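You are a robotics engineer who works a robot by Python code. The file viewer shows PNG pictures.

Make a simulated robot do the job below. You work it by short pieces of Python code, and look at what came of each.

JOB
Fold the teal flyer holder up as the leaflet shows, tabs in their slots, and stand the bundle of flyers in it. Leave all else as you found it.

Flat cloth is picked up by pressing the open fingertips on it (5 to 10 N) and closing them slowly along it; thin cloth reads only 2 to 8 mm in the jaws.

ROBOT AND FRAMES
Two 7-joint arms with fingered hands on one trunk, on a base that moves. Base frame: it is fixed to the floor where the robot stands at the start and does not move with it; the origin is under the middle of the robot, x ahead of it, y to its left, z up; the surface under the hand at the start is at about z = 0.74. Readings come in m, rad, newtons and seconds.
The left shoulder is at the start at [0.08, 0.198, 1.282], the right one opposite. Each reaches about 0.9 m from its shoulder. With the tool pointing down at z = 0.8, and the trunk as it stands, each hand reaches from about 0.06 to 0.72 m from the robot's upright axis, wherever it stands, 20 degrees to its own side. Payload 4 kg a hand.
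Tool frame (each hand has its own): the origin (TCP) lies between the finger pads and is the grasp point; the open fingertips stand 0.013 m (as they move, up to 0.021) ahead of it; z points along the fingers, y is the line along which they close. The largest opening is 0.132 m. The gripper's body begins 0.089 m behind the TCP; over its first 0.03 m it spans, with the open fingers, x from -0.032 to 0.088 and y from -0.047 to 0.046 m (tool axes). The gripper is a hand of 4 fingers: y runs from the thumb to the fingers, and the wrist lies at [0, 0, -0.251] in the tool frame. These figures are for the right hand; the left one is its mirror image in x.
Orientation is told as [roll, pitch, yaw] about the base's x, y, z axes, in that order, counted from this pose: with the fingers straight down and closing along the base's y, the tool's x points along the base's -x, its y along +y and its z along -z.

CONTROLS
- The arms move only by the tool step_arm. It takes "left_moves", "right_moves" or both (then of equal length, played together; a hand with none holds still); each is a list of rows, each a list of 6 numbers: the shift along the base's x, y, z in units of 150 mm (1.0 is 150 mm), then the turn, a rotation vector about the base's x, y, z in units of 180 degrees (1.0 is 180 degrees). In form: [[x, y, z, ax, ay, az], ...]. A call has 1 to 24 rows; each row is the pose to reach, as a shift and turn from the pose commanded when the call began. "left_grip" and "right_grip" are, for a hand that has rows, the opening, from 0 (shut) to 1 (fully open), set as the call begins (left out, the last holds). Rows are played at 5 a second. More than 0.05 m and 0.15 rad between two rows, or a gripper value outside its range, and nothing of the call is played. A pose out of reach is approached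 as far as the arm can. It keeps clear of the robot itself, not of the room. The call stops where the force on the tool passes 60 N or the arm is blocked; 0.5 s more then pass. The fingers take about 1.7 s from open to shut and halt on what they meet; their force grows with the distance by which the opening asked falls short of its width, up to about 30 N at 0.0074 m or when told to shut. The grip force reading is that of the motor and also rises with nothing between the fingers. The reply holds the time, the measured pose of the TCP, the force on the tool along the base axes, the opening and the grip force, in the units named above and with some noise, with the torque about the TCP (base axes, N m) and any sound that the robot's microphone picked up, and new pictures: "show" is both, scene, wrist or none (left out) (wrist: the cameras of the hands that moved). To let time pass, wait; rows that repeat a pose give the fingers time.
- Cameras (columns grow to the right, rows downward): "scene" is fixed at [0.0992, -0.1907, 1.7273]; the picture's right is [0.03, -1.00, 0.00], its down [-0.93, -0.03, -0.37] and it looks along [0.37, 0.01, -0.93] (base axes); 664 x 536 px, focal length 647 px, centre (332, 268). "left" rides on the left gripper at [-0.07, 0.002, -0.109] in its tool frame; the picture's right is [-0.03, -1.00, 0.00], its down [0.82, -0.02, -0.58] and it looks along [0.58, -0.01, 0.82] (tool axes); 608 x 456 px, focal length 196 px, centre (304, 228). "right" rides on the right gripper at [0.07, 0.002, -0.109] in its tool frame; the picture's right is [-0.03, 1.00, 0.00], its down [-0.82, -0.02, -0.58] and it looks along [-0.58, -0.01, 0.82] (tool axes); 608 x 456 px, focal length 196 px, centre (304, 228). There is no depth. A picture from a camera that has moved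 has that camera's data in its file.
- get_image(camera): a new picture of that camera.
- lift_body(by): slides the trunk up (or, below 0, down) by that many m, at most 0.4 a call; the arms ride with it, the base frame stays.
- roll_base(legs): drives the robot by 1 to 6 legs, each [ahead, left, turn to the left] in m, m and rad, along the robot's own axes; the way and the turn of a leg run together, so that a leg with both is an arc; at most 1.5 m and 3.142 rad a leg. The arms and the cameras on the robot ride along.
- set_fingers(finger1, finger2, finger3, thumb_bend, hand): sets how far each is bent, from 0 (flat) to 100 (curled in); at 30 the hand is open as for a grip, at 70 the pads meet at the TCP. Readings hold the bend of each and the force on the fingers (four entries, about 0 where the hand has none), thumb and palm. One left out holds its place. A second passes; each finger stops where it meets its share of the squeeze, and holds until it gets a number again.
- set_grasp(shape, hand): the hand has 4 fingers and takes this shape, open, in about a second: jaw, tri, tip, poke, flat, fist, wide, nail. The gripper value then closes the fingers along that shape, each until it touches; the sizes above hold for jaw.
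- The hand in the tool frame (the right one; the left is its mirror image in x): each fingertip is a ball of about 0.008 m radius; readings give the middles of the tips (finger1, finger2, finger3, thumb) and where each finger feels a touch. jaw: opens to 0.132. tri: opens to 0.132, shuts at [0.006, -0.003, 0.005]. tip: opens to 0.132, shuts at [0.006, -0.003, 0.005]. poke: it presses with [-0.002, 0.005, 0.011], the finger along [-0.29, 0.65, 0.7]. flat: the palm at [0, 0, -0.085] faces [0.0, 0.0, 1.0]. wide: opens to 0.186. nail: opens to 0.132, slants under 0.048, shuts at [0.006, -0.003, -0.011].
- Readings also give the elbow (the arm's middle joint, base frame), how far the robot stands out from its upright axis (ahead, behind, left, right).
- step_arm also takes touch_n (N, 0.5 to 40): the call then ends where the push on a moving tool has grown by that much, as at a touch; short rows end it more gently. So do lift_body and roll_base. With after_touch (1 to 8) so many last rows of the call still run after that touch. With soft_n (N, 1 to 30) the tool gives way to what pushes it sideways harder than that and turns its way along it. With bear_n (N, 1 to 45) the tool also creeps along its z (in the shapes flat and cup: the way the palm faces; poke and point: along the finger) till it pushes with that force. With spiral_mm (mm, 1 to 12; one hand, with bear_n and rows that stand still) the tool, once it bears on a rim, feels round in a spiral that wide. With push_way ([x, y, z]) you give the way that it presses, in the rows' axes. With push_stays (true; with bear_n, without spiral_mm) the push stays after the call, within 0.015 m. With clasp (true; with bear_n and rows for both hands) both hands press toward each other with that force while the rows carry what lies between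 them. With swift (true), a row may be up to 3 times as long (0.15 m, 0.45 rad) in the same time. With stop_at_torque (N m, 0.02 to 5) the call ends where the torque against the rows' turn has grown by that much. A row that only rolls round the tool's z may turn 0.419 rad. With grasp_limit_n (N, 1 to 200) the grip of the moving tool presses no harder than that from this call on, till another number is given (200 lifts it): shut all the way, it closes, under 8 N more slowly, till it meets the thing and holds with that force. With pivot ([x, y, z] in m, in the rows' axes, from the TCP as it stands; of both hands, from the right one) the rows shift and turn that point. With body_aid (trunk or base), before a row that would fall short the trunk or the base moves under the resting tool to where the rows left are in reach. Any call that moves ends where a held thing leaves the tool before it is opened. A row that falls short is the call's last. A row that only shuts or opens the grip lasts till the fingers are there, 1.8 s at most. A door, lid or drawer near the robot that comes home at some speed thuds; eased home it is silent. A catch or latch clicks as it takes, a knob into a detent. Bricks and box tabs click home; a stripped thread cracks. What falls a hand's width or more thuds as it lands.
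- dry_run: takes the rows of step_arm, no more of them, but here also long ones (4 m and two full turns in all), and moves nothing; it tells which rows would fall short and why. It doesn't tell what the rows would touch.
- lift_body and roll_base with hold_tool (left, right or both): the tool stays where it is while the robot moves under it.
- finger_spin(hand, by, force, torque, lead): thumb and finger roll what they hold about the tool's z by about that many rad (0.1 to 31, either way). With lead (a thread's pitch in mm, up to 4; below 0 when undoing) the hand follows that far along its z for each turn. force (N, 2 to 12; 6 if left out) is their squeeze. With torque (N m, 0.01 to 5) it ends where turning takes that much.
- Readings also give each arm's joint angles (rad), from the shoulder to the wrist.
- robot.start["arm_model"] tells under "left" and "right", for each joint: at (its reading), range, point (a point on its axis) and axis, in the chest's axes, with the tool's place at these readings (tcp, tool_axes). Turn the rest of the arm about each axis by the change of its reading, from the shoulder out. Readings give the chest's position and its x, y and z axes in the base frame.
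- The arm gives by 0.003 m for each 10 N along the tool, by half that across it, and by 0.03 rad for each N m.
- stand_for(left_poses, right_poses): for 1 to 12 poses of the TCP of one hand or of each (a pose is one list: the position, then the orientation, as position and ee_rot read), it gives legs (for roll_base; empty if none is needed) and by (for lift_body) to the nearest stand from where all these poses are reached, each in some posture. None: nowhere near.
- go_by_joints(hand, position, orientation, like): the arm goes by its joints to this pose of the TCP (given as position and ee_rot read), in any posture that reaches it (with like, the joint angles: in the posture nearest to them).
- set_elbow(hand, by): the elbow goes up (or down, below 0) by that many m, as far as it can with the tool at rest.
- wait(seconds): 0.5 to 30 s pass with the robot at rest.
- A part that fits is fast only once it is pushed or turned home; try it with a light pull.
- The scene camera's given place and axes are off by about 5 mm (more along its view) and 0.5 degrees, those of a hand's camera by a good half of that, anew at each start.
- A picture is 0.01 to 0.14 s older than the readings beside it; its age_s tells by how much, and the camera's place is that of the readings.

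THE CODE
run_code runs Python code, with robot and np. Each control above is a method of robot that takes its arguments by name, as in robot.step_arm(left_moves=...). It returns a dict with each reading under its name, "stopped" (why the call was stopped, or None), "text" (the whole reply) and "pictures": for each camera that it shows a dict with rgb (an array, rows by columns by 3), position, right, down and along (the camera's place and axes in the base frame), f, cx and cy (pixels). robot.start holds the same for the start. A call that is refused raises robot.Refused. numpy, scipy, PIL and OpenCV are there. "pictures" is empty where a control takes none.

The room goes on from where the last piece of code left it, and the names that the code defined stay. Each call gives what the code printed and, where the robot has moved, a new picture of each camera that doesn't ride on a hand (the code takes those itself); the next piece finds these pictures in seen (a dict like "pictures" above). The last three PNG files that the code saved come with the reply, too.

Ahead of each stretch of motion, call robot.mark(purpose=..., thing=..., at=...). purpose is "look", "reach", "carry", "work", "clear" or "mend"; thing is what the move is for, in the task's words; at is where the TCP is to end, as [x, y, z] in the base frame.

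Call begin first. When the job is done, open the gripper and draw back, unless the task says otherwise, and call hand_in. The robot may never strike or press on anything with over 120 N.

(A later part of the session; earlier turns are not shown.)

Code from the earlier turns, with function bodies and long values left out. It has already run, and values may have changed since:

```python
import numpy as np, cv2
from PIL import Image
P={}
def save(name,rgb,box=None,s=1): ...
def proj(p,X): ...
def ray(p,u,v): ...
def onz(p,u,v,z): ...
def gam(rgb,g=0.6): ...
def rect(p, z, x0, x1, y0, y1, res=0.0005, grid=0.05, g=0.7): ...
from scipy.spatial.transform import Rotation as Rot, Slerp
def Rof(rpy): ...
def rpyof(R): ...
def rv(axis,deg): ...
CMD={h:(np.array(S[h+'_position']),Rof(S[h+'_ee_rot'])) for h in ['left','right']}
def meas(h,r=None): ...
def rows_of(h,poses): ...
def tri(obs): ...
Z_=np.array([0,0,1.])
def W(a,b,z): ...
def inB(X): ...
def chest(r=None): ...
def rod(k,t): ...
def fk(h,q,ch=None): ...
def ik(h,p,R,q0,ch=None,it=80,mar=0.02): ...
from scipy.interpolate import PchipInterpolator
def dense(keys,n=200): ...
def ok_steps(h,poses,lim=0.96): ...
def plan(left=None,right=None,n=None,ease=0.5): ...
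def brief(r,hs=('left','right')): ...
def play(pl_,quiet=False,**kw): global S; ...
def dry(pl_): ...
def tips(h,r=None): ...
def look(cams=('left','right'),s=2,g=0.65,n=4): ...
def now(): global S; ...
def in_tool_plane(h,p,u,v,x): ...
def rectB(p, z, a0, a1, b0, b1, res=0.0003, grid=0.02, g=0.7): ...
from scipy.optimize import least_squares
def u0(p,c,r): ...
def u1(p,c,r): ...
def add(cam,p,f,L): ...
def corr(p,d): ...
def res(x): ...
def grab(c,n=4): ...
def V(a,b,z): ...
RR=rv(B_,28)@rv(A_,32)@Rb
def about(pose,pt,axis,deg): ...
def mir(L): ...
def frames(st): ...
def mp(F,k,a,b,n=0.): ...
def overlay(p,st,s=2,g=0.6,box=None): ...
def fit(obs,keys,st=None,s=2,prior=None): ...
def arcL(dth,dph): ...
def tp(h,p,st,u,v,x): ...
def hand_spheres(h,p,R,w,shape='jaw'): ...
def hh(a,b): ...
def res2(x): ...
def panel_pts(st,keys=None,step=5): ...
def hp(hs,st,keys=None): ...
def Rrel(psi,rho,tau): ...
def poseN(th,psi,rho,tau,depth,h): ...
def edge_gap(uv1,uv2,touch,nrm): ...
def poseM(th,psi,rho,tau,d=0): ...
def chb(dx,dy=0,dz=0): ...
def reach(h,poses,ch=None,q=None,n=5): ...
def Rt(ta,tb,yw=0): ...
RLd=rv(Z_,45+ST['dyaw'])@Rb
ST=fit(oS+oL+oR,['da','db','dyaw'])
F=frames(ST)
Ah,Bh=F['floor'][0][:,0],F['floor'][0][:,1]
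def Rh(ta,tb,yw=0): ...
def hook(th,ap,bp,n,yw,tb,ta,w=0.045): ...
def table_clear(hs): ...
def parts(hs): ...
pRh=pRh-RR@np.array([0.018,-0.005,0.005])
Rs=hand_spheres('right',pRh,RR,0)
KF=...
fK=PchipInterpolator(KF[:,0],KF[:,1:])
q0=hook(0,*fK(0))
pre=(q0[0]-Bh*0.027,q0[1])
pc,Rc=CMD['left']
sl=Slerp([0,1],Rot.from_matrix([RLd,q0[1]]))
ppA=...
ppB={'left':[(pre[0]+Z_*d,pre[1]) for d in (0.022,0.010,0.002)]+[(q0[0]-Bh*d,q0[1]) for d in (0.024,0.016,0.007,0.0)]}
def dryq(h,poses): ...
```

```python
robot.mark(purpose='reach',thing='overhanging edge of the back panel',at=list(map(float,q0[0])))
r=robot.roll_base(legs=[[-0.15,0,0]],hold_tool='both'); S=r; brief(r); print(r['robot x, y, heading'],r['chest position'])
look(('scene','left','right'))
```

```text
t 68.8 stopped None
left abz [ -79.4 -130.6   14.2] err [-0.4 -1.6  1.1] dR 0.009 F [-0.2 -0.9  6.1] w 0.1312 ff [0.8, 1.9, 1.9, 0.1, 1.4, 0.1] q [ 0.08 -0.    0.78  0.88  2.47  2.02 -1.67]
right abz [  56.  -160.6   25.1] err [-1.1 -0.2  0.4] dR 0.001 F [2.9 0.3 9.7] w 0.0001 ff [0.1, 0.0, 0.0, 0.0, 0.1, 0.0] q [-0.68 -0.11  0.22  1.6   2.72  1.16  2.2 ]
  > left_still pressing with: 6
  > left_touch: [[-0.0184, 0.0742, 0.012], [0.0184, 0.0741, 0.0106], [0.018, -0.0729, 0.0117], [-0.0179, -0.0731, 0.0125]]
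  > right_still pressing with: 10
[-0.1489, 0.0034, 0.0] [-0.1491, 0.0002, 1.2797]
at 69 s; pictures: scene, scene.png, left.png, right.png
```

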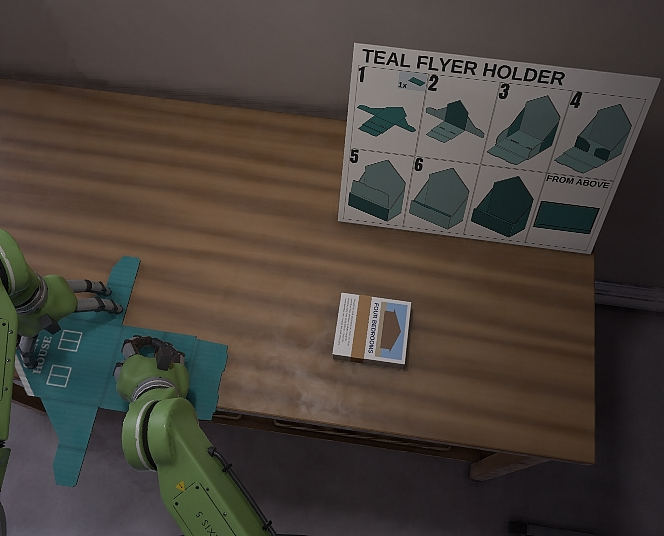

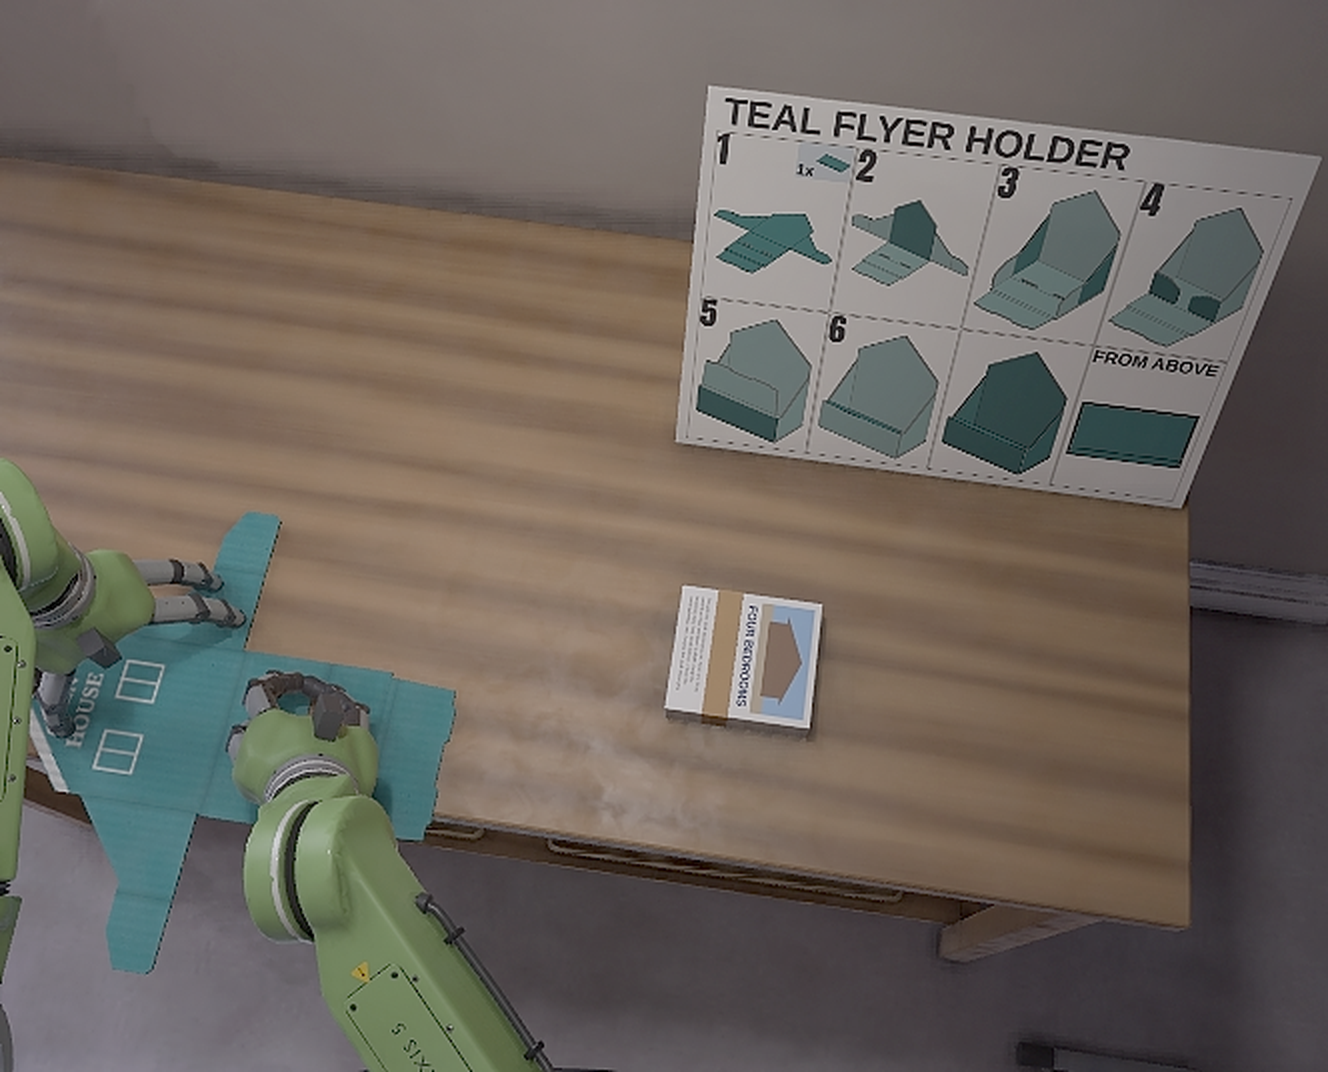

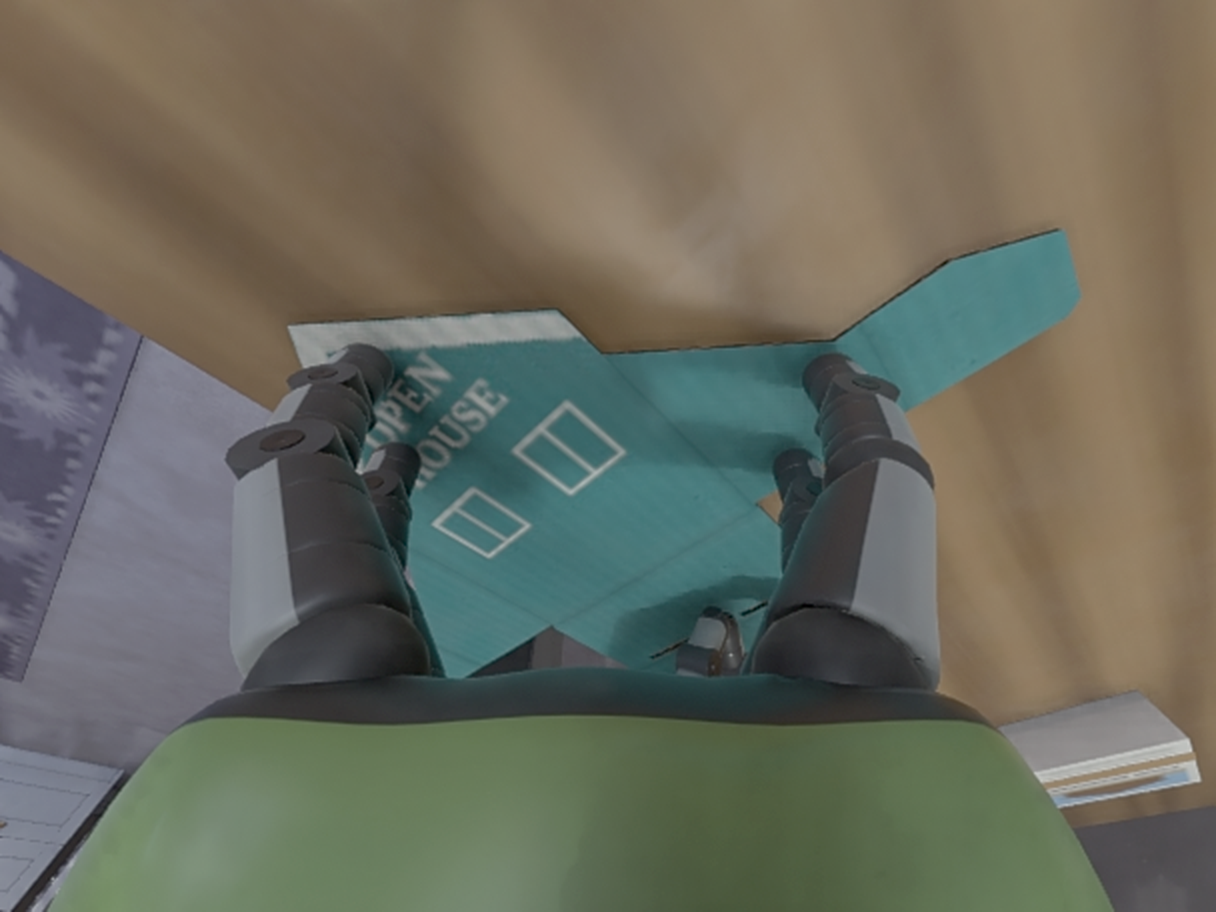

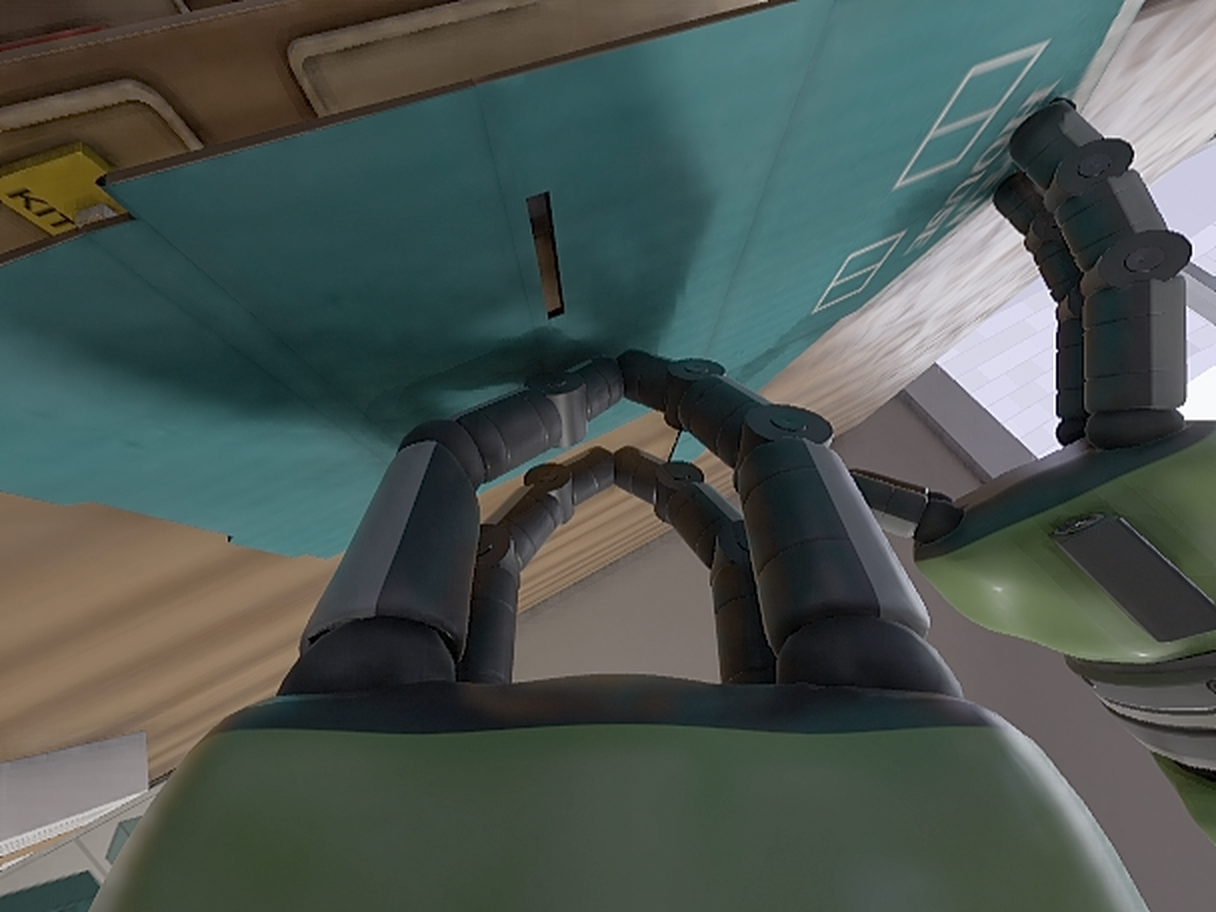

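```python
pc=meas('left')[0]-Z_*0.002; CMD['left']=(pc,RLd)
r=play({'left':[(pc+Z_*0.014,RLd),(pc+Z_*0.028-Bh*0.006,sl(0.05).as_matrix())]},quiet=True)
CMD['left']=(meas('left')[0],CMD['left'][1])
ppA=plan(left=[(pre[0]+Z_*0.05+Bh*0.02,sl(0.8).as_matrix()),(pre[0]+Z_*0.030,pre[1])],n=11)
dry({'left':ppA['left']+ppB['left']})
r=play(ppA,left_grip=0.34,grasp_limit_n=12)
print(r['left_fingertips'],inB(tips('left')))
look()
Image.fromarray(overlay(P['left'],ST)).save('left.png')
```

```text
every row is in reach
left fingertips at the last pose, as now bent (base frame): [[0.259, 0.324, 0.707], [0.254, 0.29, 0.696], [0.383, 0.254, 0.758], [0.388, 0.288, 0.769]]
t 72.3 stopped None
left abz [-124.6 -223.3   28. ] err [0.5 0.9 0.2] dR 0.005 F [-0.  -1.  -0.1] w 0.0471 ff [0.0, 0.0, 0.0, 0.0, 0.1, 0.0] q [ 0.16 -0.65  0.68  1.67  2.59  1.4  -0.74]
right abz [  55.9 -160.4   25. ] err [-1.2 -0.   0.3] dR 0.002 F [ 1.9 -0.1  9.9] w 0.0001 ff [0.0, 0.0, 0.0, 0.0, 0.1, 0.0] q [-0.68 -0.11  0.22  1.6   2.72  1.16  2.2 ]
  > right_still pressing with: 10
  > left joints allow a turn about the tool's z of: [0.349, -3.665]
[[-0.0182, 0.0293, -0.011], [0.0176, 0.0298, -0.0112], [0.0188, -0.0296, -0.0114], [-0.0181, -0.0314, -0.0108]] [[-0.1437 -0.2539  0.0308]
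 [-0.1096 -0.2554  0.0198]
 [-0.0991 -0.2023  0.0443]
 [-0.1341 -0.1995  0.0558]]
at 72 s; pictures: scene, right.png, left.png
```

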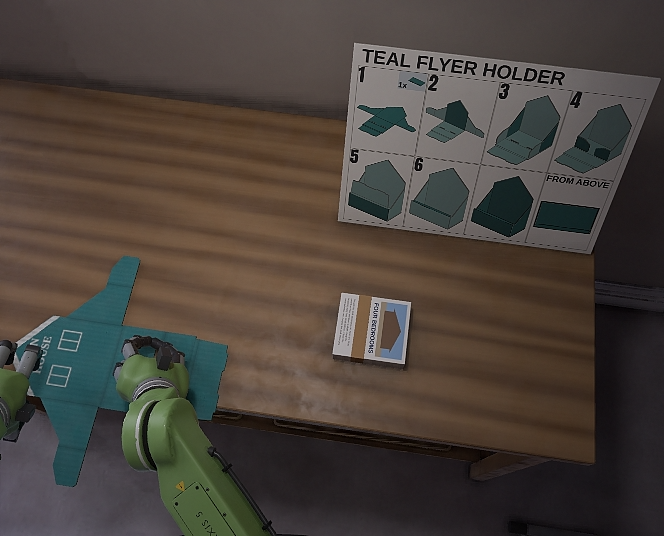

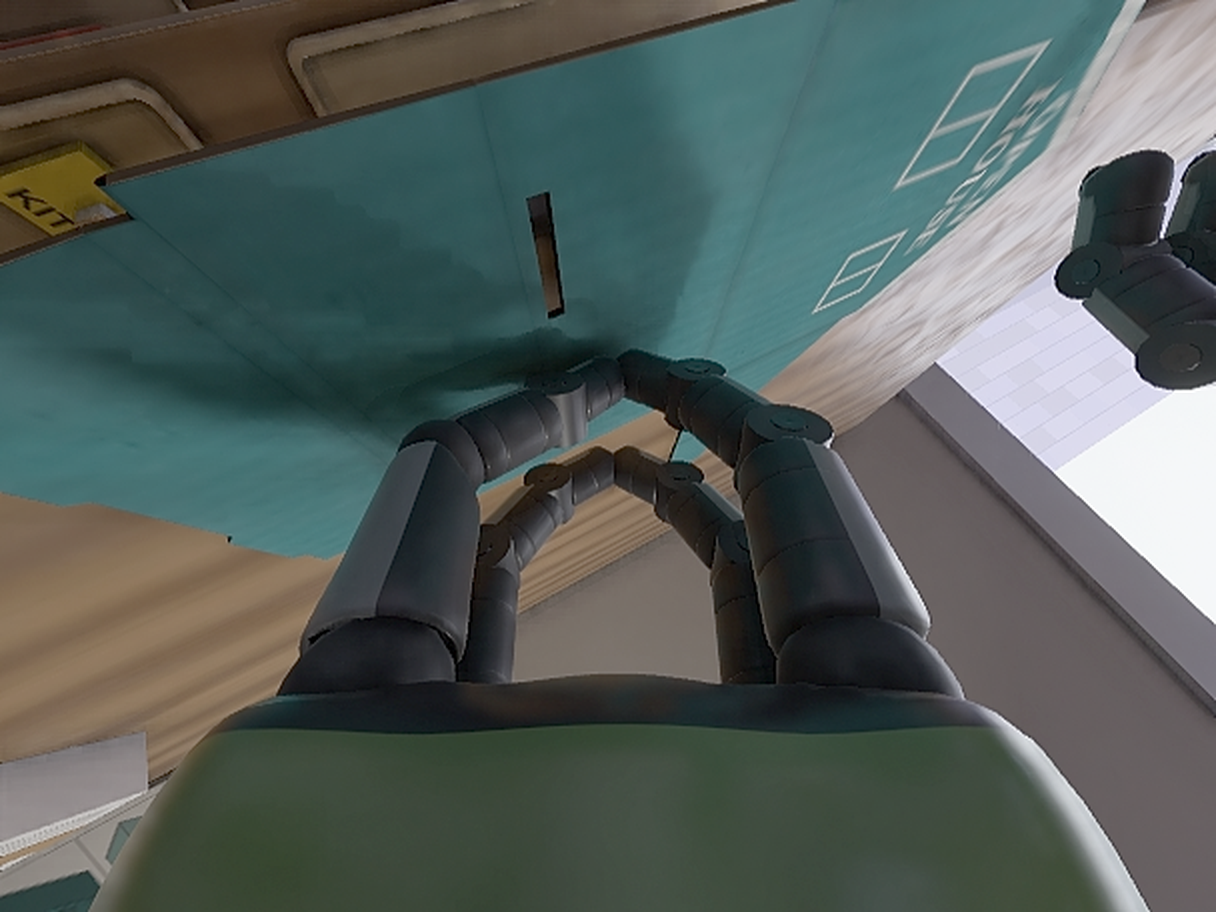

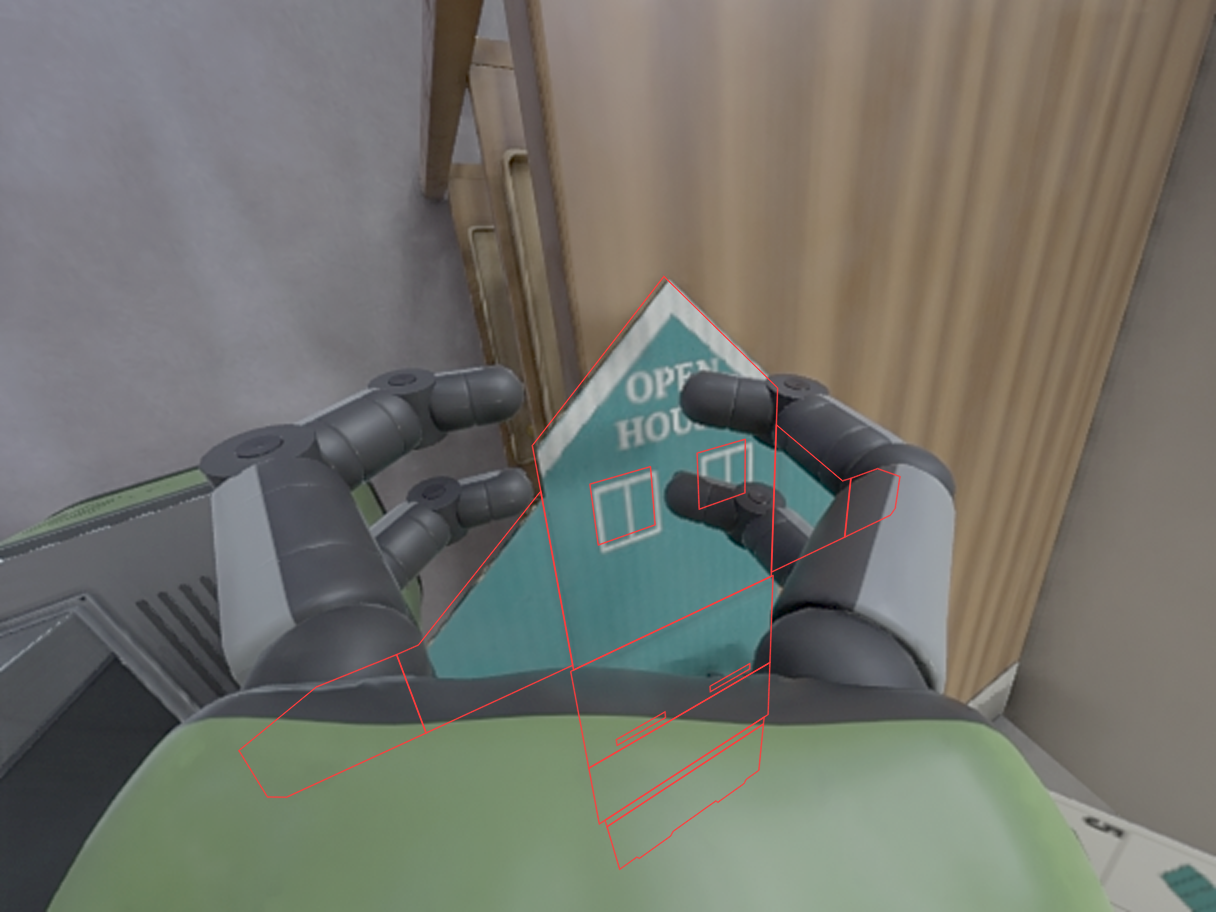

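```python
pp={'left':ppB['left']+[hook(th,*fK(th)) for th in (3,8,13.5,19,24.5,30,35.5,41,45)]}
print(ok_steps('left',pp['left']))
robot.mark(purpose='work',thing='fold up the back panel',at=list(map(float,pp['left'][-1][0])))
r=play(pp)
print(r['left_fingertips'],inB(tips('left')))
look()
ST['back']=45
for c in ['left','right']: Image.fromarray(overlay(P[c],ST)).save(c+'.png')
```

```text
True
t 76.0 stopped None
left abz [ -78.2 -186.2   71. ] err [-0.4  0.6 -1.4] dR 0.008 F [-1.1 -0.2 -1. ] w 0.044 ff [0.1, 1.7, 0.0, 0.0, 0.0, 0.0] q [ 0.12 -0.55  0.9   1.51  2.59  1.83 -1.61]
right abz [  55.5 -159.3   24.7] err [-1.6  1.   0. ] dR 0.001 F [ 3.2 -0.5 10.4] w 0.0001 ff [0.0, 0.0, 0.1, 0.0, 0.0, 0.0] q [-0.68 -0.11  0.22  1.6   2.72  1.17  2.2 ]
  > left_touch: [-, [0.0198, 0.0264, -0.0163], -, -]
  > right_still pressing with: 10
  > left joints allow a turn about the tool's z of: [1.396, -4.712]
[[-0.0182, 0.0293, -0.011], [0.0176, 0.0298, -0.0112], [0.0188, -0.0296, -0.0114], [-0.0181, -0.0314, -0.0108]] [[-0.1115 -0.1966  0.0809]
 [-0.0878 -0.2213  0.0705]
 [-0.0431 -0.1838  0.0819]
 [-0.0666 -0.1574  0.0926]]
at 76 s; pictures: scene, left.png, right.png
```

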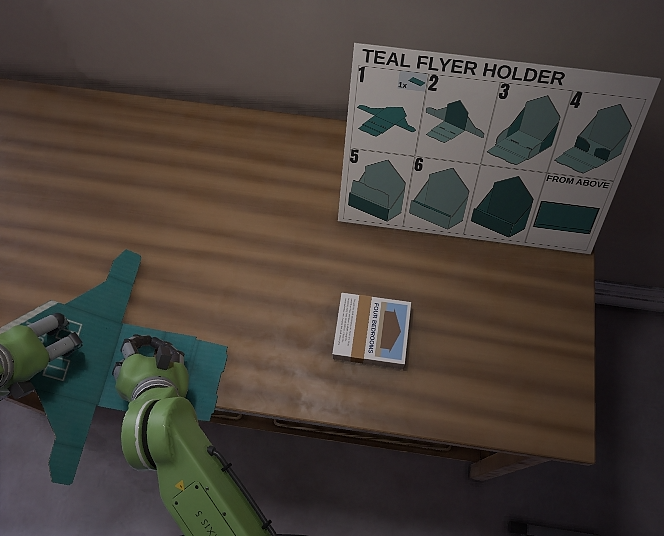

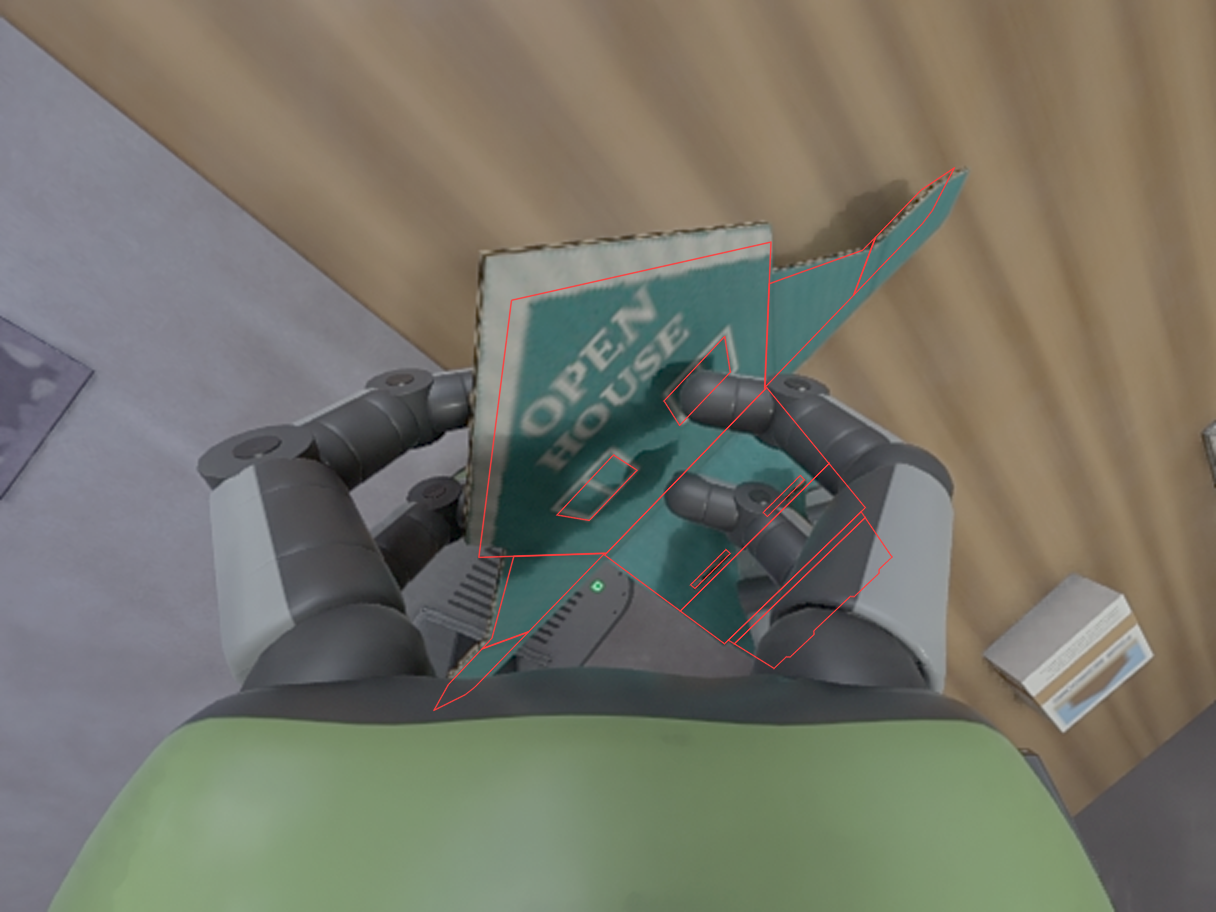

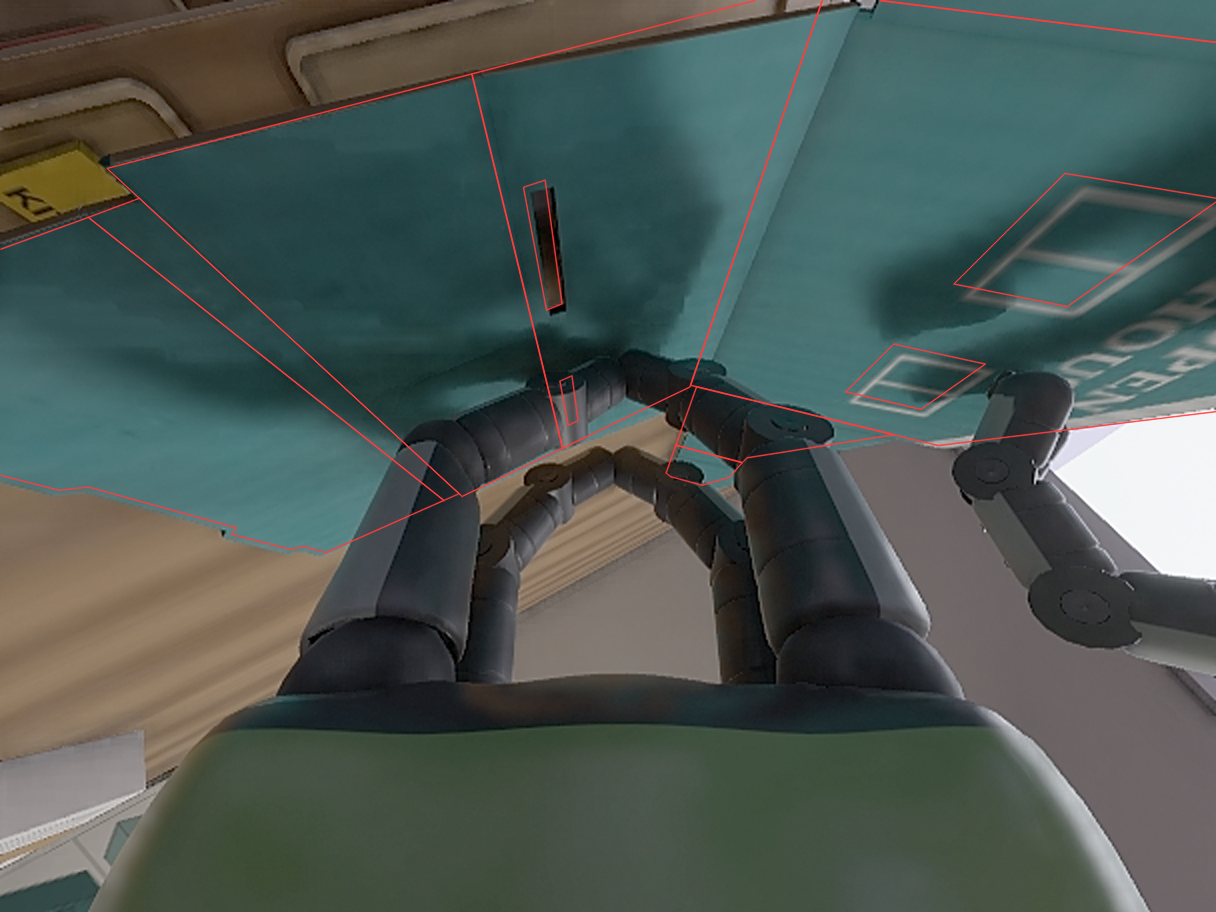

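```python
def fitp(obs,keys,st=None):
    # floor pitched about its front crease, the front flap flat on the table
    st=dict(st or ST)
    def mk(x):
        d=dict(st);d.update(zip(keys,map(float,x)))
        d['dz']=69.2*np.sin(np.radians(max(d['pitch'],0))); 
        if 'front' not in keys: d['front']=d['pitch']
        return d
    def f(x):
        Fq=frames(mk(x)); return np.ravel([proj(P[c],mp(Fq,k,a,b,0.))-np.array([u,v])/2 for c,k,a,b,u,v in obs])
    so=least_squares(f,[st[k]+0.01 for k in keys],loss='soft_l1'); d=mk(so.x)
    print({k:round(d[k],1) for k in keys},'res',np.round(so.fun,1)); return d
ST['pitch']=2
ST1=fitp([('right','floor',0,-65.7,857,6),('right','front',117.3,-65.7,105,163),('right','floor',62.3,-48,543,189),('right','floor',62.3,-16.3,558,313),('right','back',-61.5,-12.5,967,298),('right','back',-61.5,-43.5,1082,187),('right','back',-61.5,43.5,855,402),
 ('left','back',-170.3,0,482,254),('left','back',-114.4,64.2,770,224),('left','back',-114.4,-64.2,472,543)],['da','db','dyaw','pitch','back'])
ST['pitch']=0
Rs=hand_spheres('right',*meas('right'),0)
ths=(48,53,58.5,63.5,68)
pp={'left':[hook(th,*fK(th)) for th in ths]}
print(ok_steps('left',pp['left']),[round(hh(hand_spheres('left',*q,0.045,'nail'),Rs)*1000) for q in pp['left']])
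```

```text
{'da': -0.7, 'db': -179.1, 'dyaw': -2.4, 'pitch': 6.8, 'back': 33.7} res [-0.1  0.4  0.4  0.3 -3.2 -1.  -1.6 -1.5 -0.8 -0.6  1.6 -0.6 -1.  -0.6  0.6 -0.6  0.5 -0.6 -2.6  1.4]
True [46, 41, 36, 32, 27]
at 76 s; pictures: none, as the robot has not moved
```

```python
pr_=meas('right')[0]; CMD['right']=(pr_,RR)
robot.mark(purpose='work',thing='hold down the floor panel of the flyer holder',at=list(map(float,pr_-Ah*0.004)))
r=play({'right':[(pr_-Ah*0.002,RR),(pr_-Ah*0.004,RR),(pr_-Ah*0.004,RR),(pr_-Ah*0.004,RR)]},bear_n=18,push_way=[0,0,-1],push_stays=True)
print(inB(tips('right')))
robot.mark(purpose='work',thing='fold up the back panel',at=list(map(float,pp['left'][-1][0])))
r=play(pp)
print(r['left_fingertips'],inB(tips('left')))
look()
ST['back']=68
for c in ['left','right']: Image.fromarray(overlay(P[c],ST)).save(c+'.png')
```

```text
t 77.2 stopped None
left abz [ -79.1 -186.6   71.1] err [-1.3  0.2 -1.3] dR 0.007 F [-0.9  0.3 -0.2] w 0.0439 ff [0.0, 1.4, 0.0, 0.0, 0.1, 0.0] q [ 0.12 -0.55  0.9   1.52  2.59  1.83 -1.61]
right abz [  51.9 -157.7   22.2] err [0. 0. 0.] dR 0.000 F [ 3.8  0.4 14.8] w 0.0001 ff [0.1, 0.0, 0.0, 0.0, 26.1, 0.1] q [-0.69 -0.1   0.21  1.58  2.72  1.14  2.22]
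  > left_mean force: [0.23, 0.76, -1.97]
  > left_touch: [-, [0.0196, 0.0265, -0.0159], -, -]
  > right_mean force: [-0.66, -4.59, 14.58]
  > right_still pressing with: 18
  > right_touch: [-, -, -, [0.0201, 0.0003, 0.008]]
  > right joints allow a turn about the tool's z of: [0.698, -5.236]
[[ 0.0361 -0.1702  0.0135]
 [ 0.048  -0.1395  0.0294]
 [ 0.0588 -0.1394  0.0245]
 [ 0.0473 -0.1716  0.0127]]
t 78.6 stopped None
left abz [ -33.8 -181.3  107.1] err [-0.9  0.3 -0.8] dR 0.002 F [-0.8 -0.6 -0.7] w 0.0442 ff [0.0, 1.0, 0.0, 0.0, 0.0, 0.1] q [ 0.1  -0.44  1.12  1.25  2.5   2.26 -2.21]
right abz [  52.2 -157.5   21.9] err [ 0.3  0.1 -0.3] dR 0.005 F [ 3.4  0.2 17.4] w 0.0001 ff [0.0, 0.0, 0.0, 0.1, 25.1, 0.0] q [-0.69 -0.1   0.21  1.58  2.72  1.14  2.22]
  > left_touch: [-, [0.0213, 0.0253, -0.0124], -, -]
  > right_still pressing with: 18
  > right_touch: [-, -, -, [0.0198, 0.0027, 0.0079]]
  > left joints allow a turn about the tool's z of: [0.873, -5.411]
[[-0.0182, 0.0293, -0.011], [0.0182, 0.0303, -0.0106], [0.0188, -0.0296, -0.0114], [-0.0181, -0.0314, -0.0108]] [[-0.0687 -0.175   0.1144]
 [-0.0575 -0.2094  0.1102]
 [-0.0015 -0.1915  0.1218]
 [-0.012  -0.1562  0.1251]]
at 79 s; pictures: scene, left.png, right.png
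```

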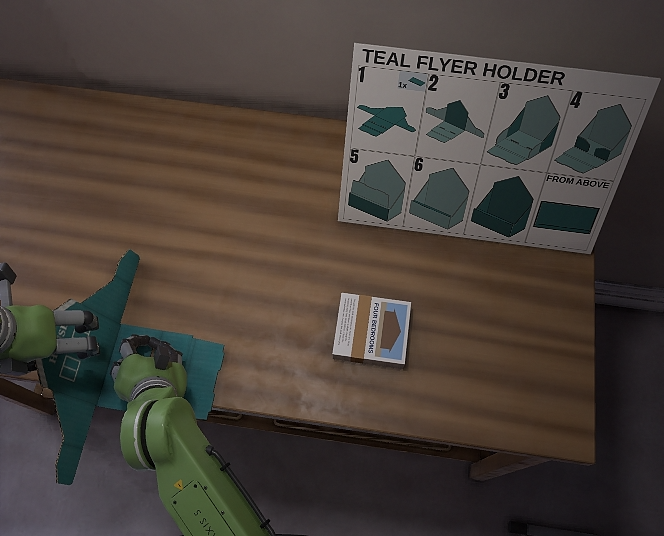

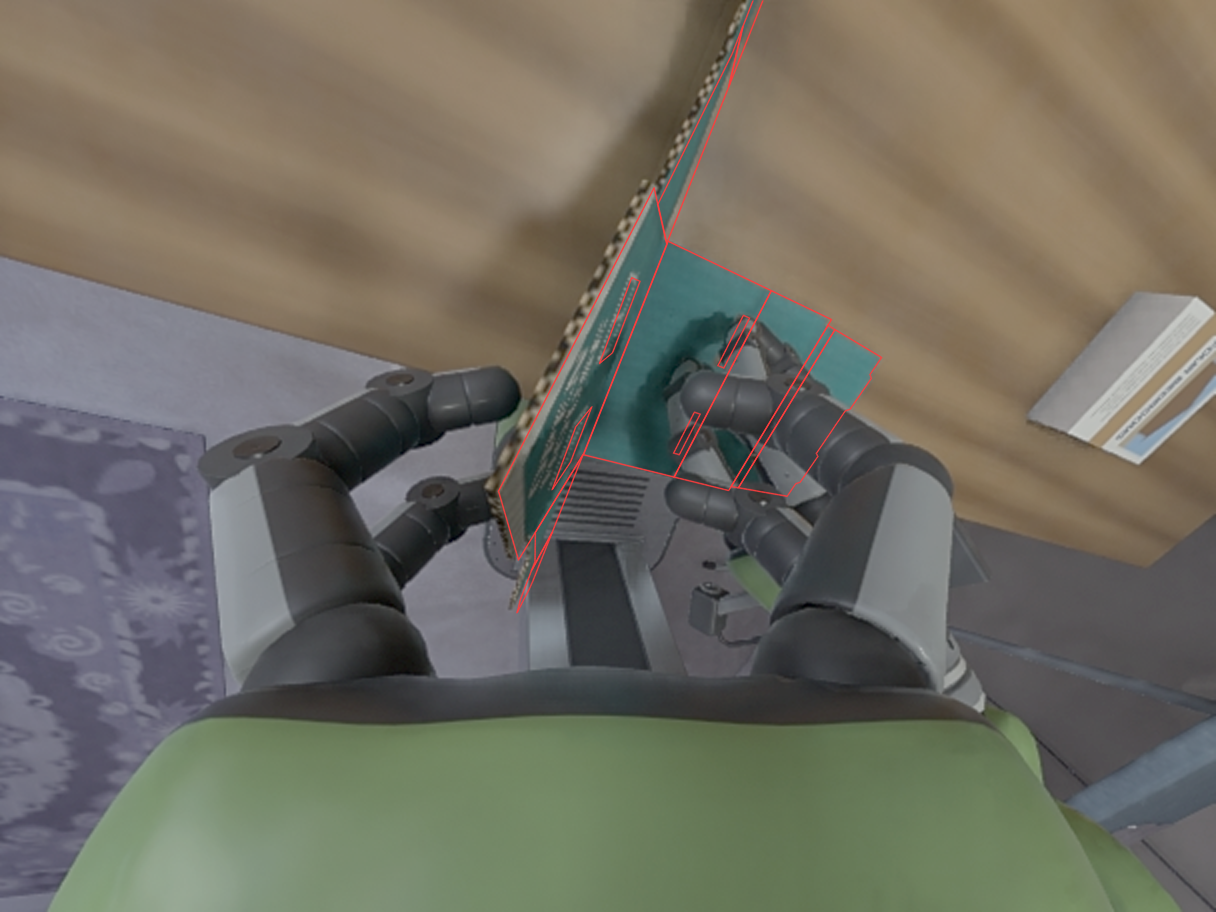

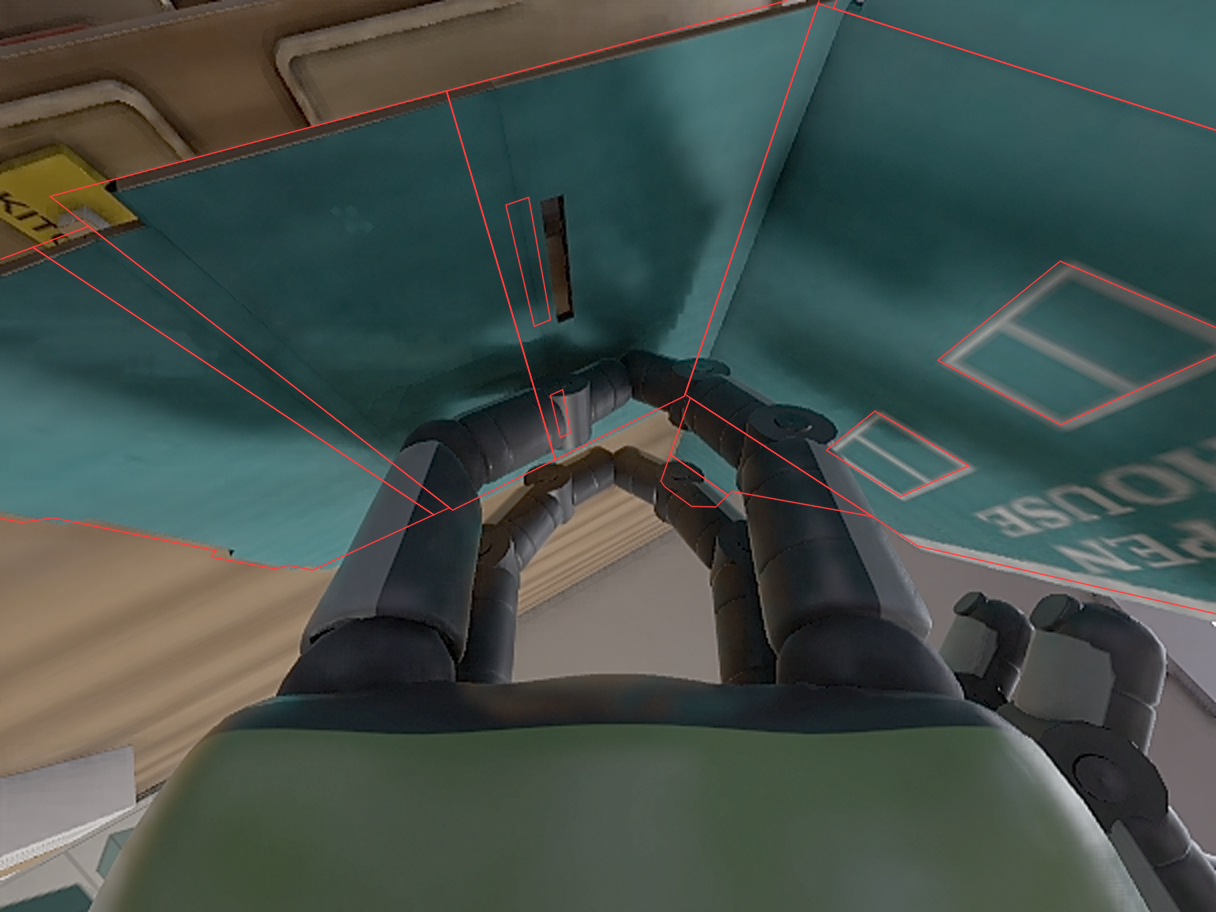

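```python
ST['pitch']=0
ST=fit([('right','front',117.3,-65.7,110,184),('right','floor',62.3,-48,552,199),('right','floor',62.3,-16.3,566,320),('right','back',-61.5,-12.5,943,365),('right','back',-61.5,-43.5,1066,263),('right','back',-92.5,-12.5,1066,430),
 ('left','floor',0,65.7,662,240),('left','inner',170,58.3,878,356),('left','back',-170.3,0,493,484),('left','back',-114.4,64.2,647,183)],['da','db','dyaw','back'])
ST['dyaw']=float(ST['dyaw'])
F=frames(ST); Hh=mp(F,'floor',0,0); Ah,Bh=F['floor'][0][:,0],F['floor'][0][:,1]
Rs=hand_spheres('right',*meas('right'),0)
keys=[hook(71,-126,-28,-9,14,6,-10,0.038),hook(76,-130,-24,-9,8,3,-11,0.028),hook(81,-133,-20,-9,3,1,-12,0.02),hook(85,-135,-18,-9,0,0,-12,0.014),hook(87,-136,-18,-9,0,0,-12,0.012),hook(87,-136,-18,-9,0,0,-12,0.012)]
print(ok_steps('left',keys),[round(hh(hand_spheres('left',*q,w,'nail'),Rs)*1000) for q,w in zip(keys,(0.04,0.034,0.028,0.02,0.014,0.012))])
dry({'left':keys})
```

```text
{'da': -6.8, 'db': -178.3, 'dyaw': -2.3, 'back': 69.4} res [ 0.5  0.2 -3.  -1.1 -2.3 -1.  -0.9 -2.4  0.5 -1.6 -1.  -1.4 -0.1 -2.8 -0.6 -0.2  0.1  0.4  2.1 -4.1]
True [33, 32, 31, 31, 31, 31]
every row is in reach
left fingertips at the last pose, as now bent (base frame): [[0.348, 0.198, 0.872], [0.312, 0.204, 0.871], [0.304, 0.145, 0.885], [0.34, 0.139, 0.885]]
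at 79 s; pictures: scene
```

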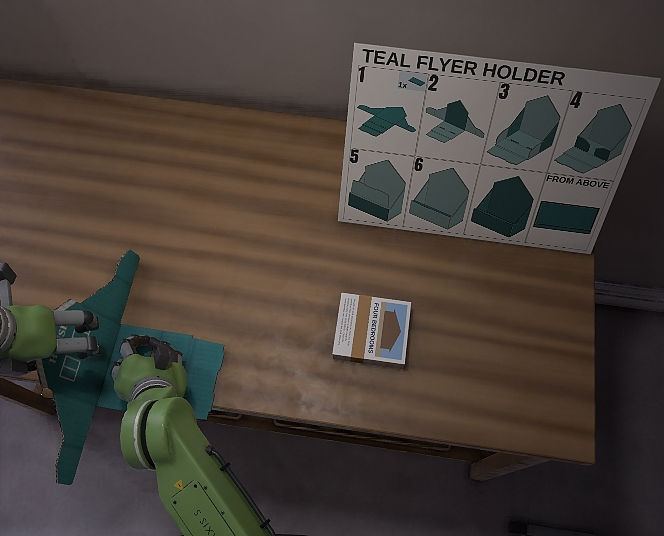

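```python
r=play({'left':keys},left_grip=0.09,quiet=True); print(r['left_gripper_width'],r['stopped'])
r=play({'left':[keys[-1]]},left_grip=0.0,grasp_limit_n=26)
print(r['left_fingertips'],inB(tips('left')),r['left_finger_force'])
look()
ST['back']=89
for c in ['left','right']: Image.fromarray(overlay(P[c],ST)).save(c+'.png')
```

```text
0.0109 None
t 81.5 stopped None
left abz [  -9.3 -178.   126.4] err [-2.4  0.3 -2. ] dR 0.009 F [-2.3 -0.4 -0.2] w 0.0017 ff [18.5, 19.5, 16.7, 0.1, 18.3, 0.1] q [ 0.06 -0.34  1.27  0.96  2.38  2.49 -2.67]
right abz [  52.1 -157.4   21.9] err [ 0.2  0.2 -0.3] dR 0.005 F [ 3.1 -1.7 17.1] w 0.0001 ff [0.0, 0.0, 0.0, 0.0, 25.2, 0.1] q [-0.69 -0.1   0.21  1.58  2.72  1.14  2.22]
  > left_mean force: [0.01, 1.36, 0.32]
  > left_touch: [[-0.0177, 0.0027, -0.0054], [0.0191, 0.0045, -0.0055], [0.0176, -0.0008, -0.0125], [-0.0177, -0.0005, -0.0128]]
  > right_mean force: [-0.98, -3.04, 17.23]
  > right_still pressing with: 18
  > right_touch: [-, -, -, [0.02, 0.0025, 0.0076]]
  > left joints allow a turn about the tool's z of: [0.349, -5.934]
[[-0.0177, 0.0092, -0.012], [0.0181, 0.0093, -0.0124], [0.0183, -0.0067, -0.0136], [-0.0178, -0.0056, -0.0113]] [[-0.0201 -0.1599  0.1363]
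 [-0.0215 -0.1957  0.1367]
 [-0.0061 -0.1964  0.1411]
 [-0.0055 -0.1603  0.1386]] 25.7
at 82 s; pictures: scene, left.png, right.png
```

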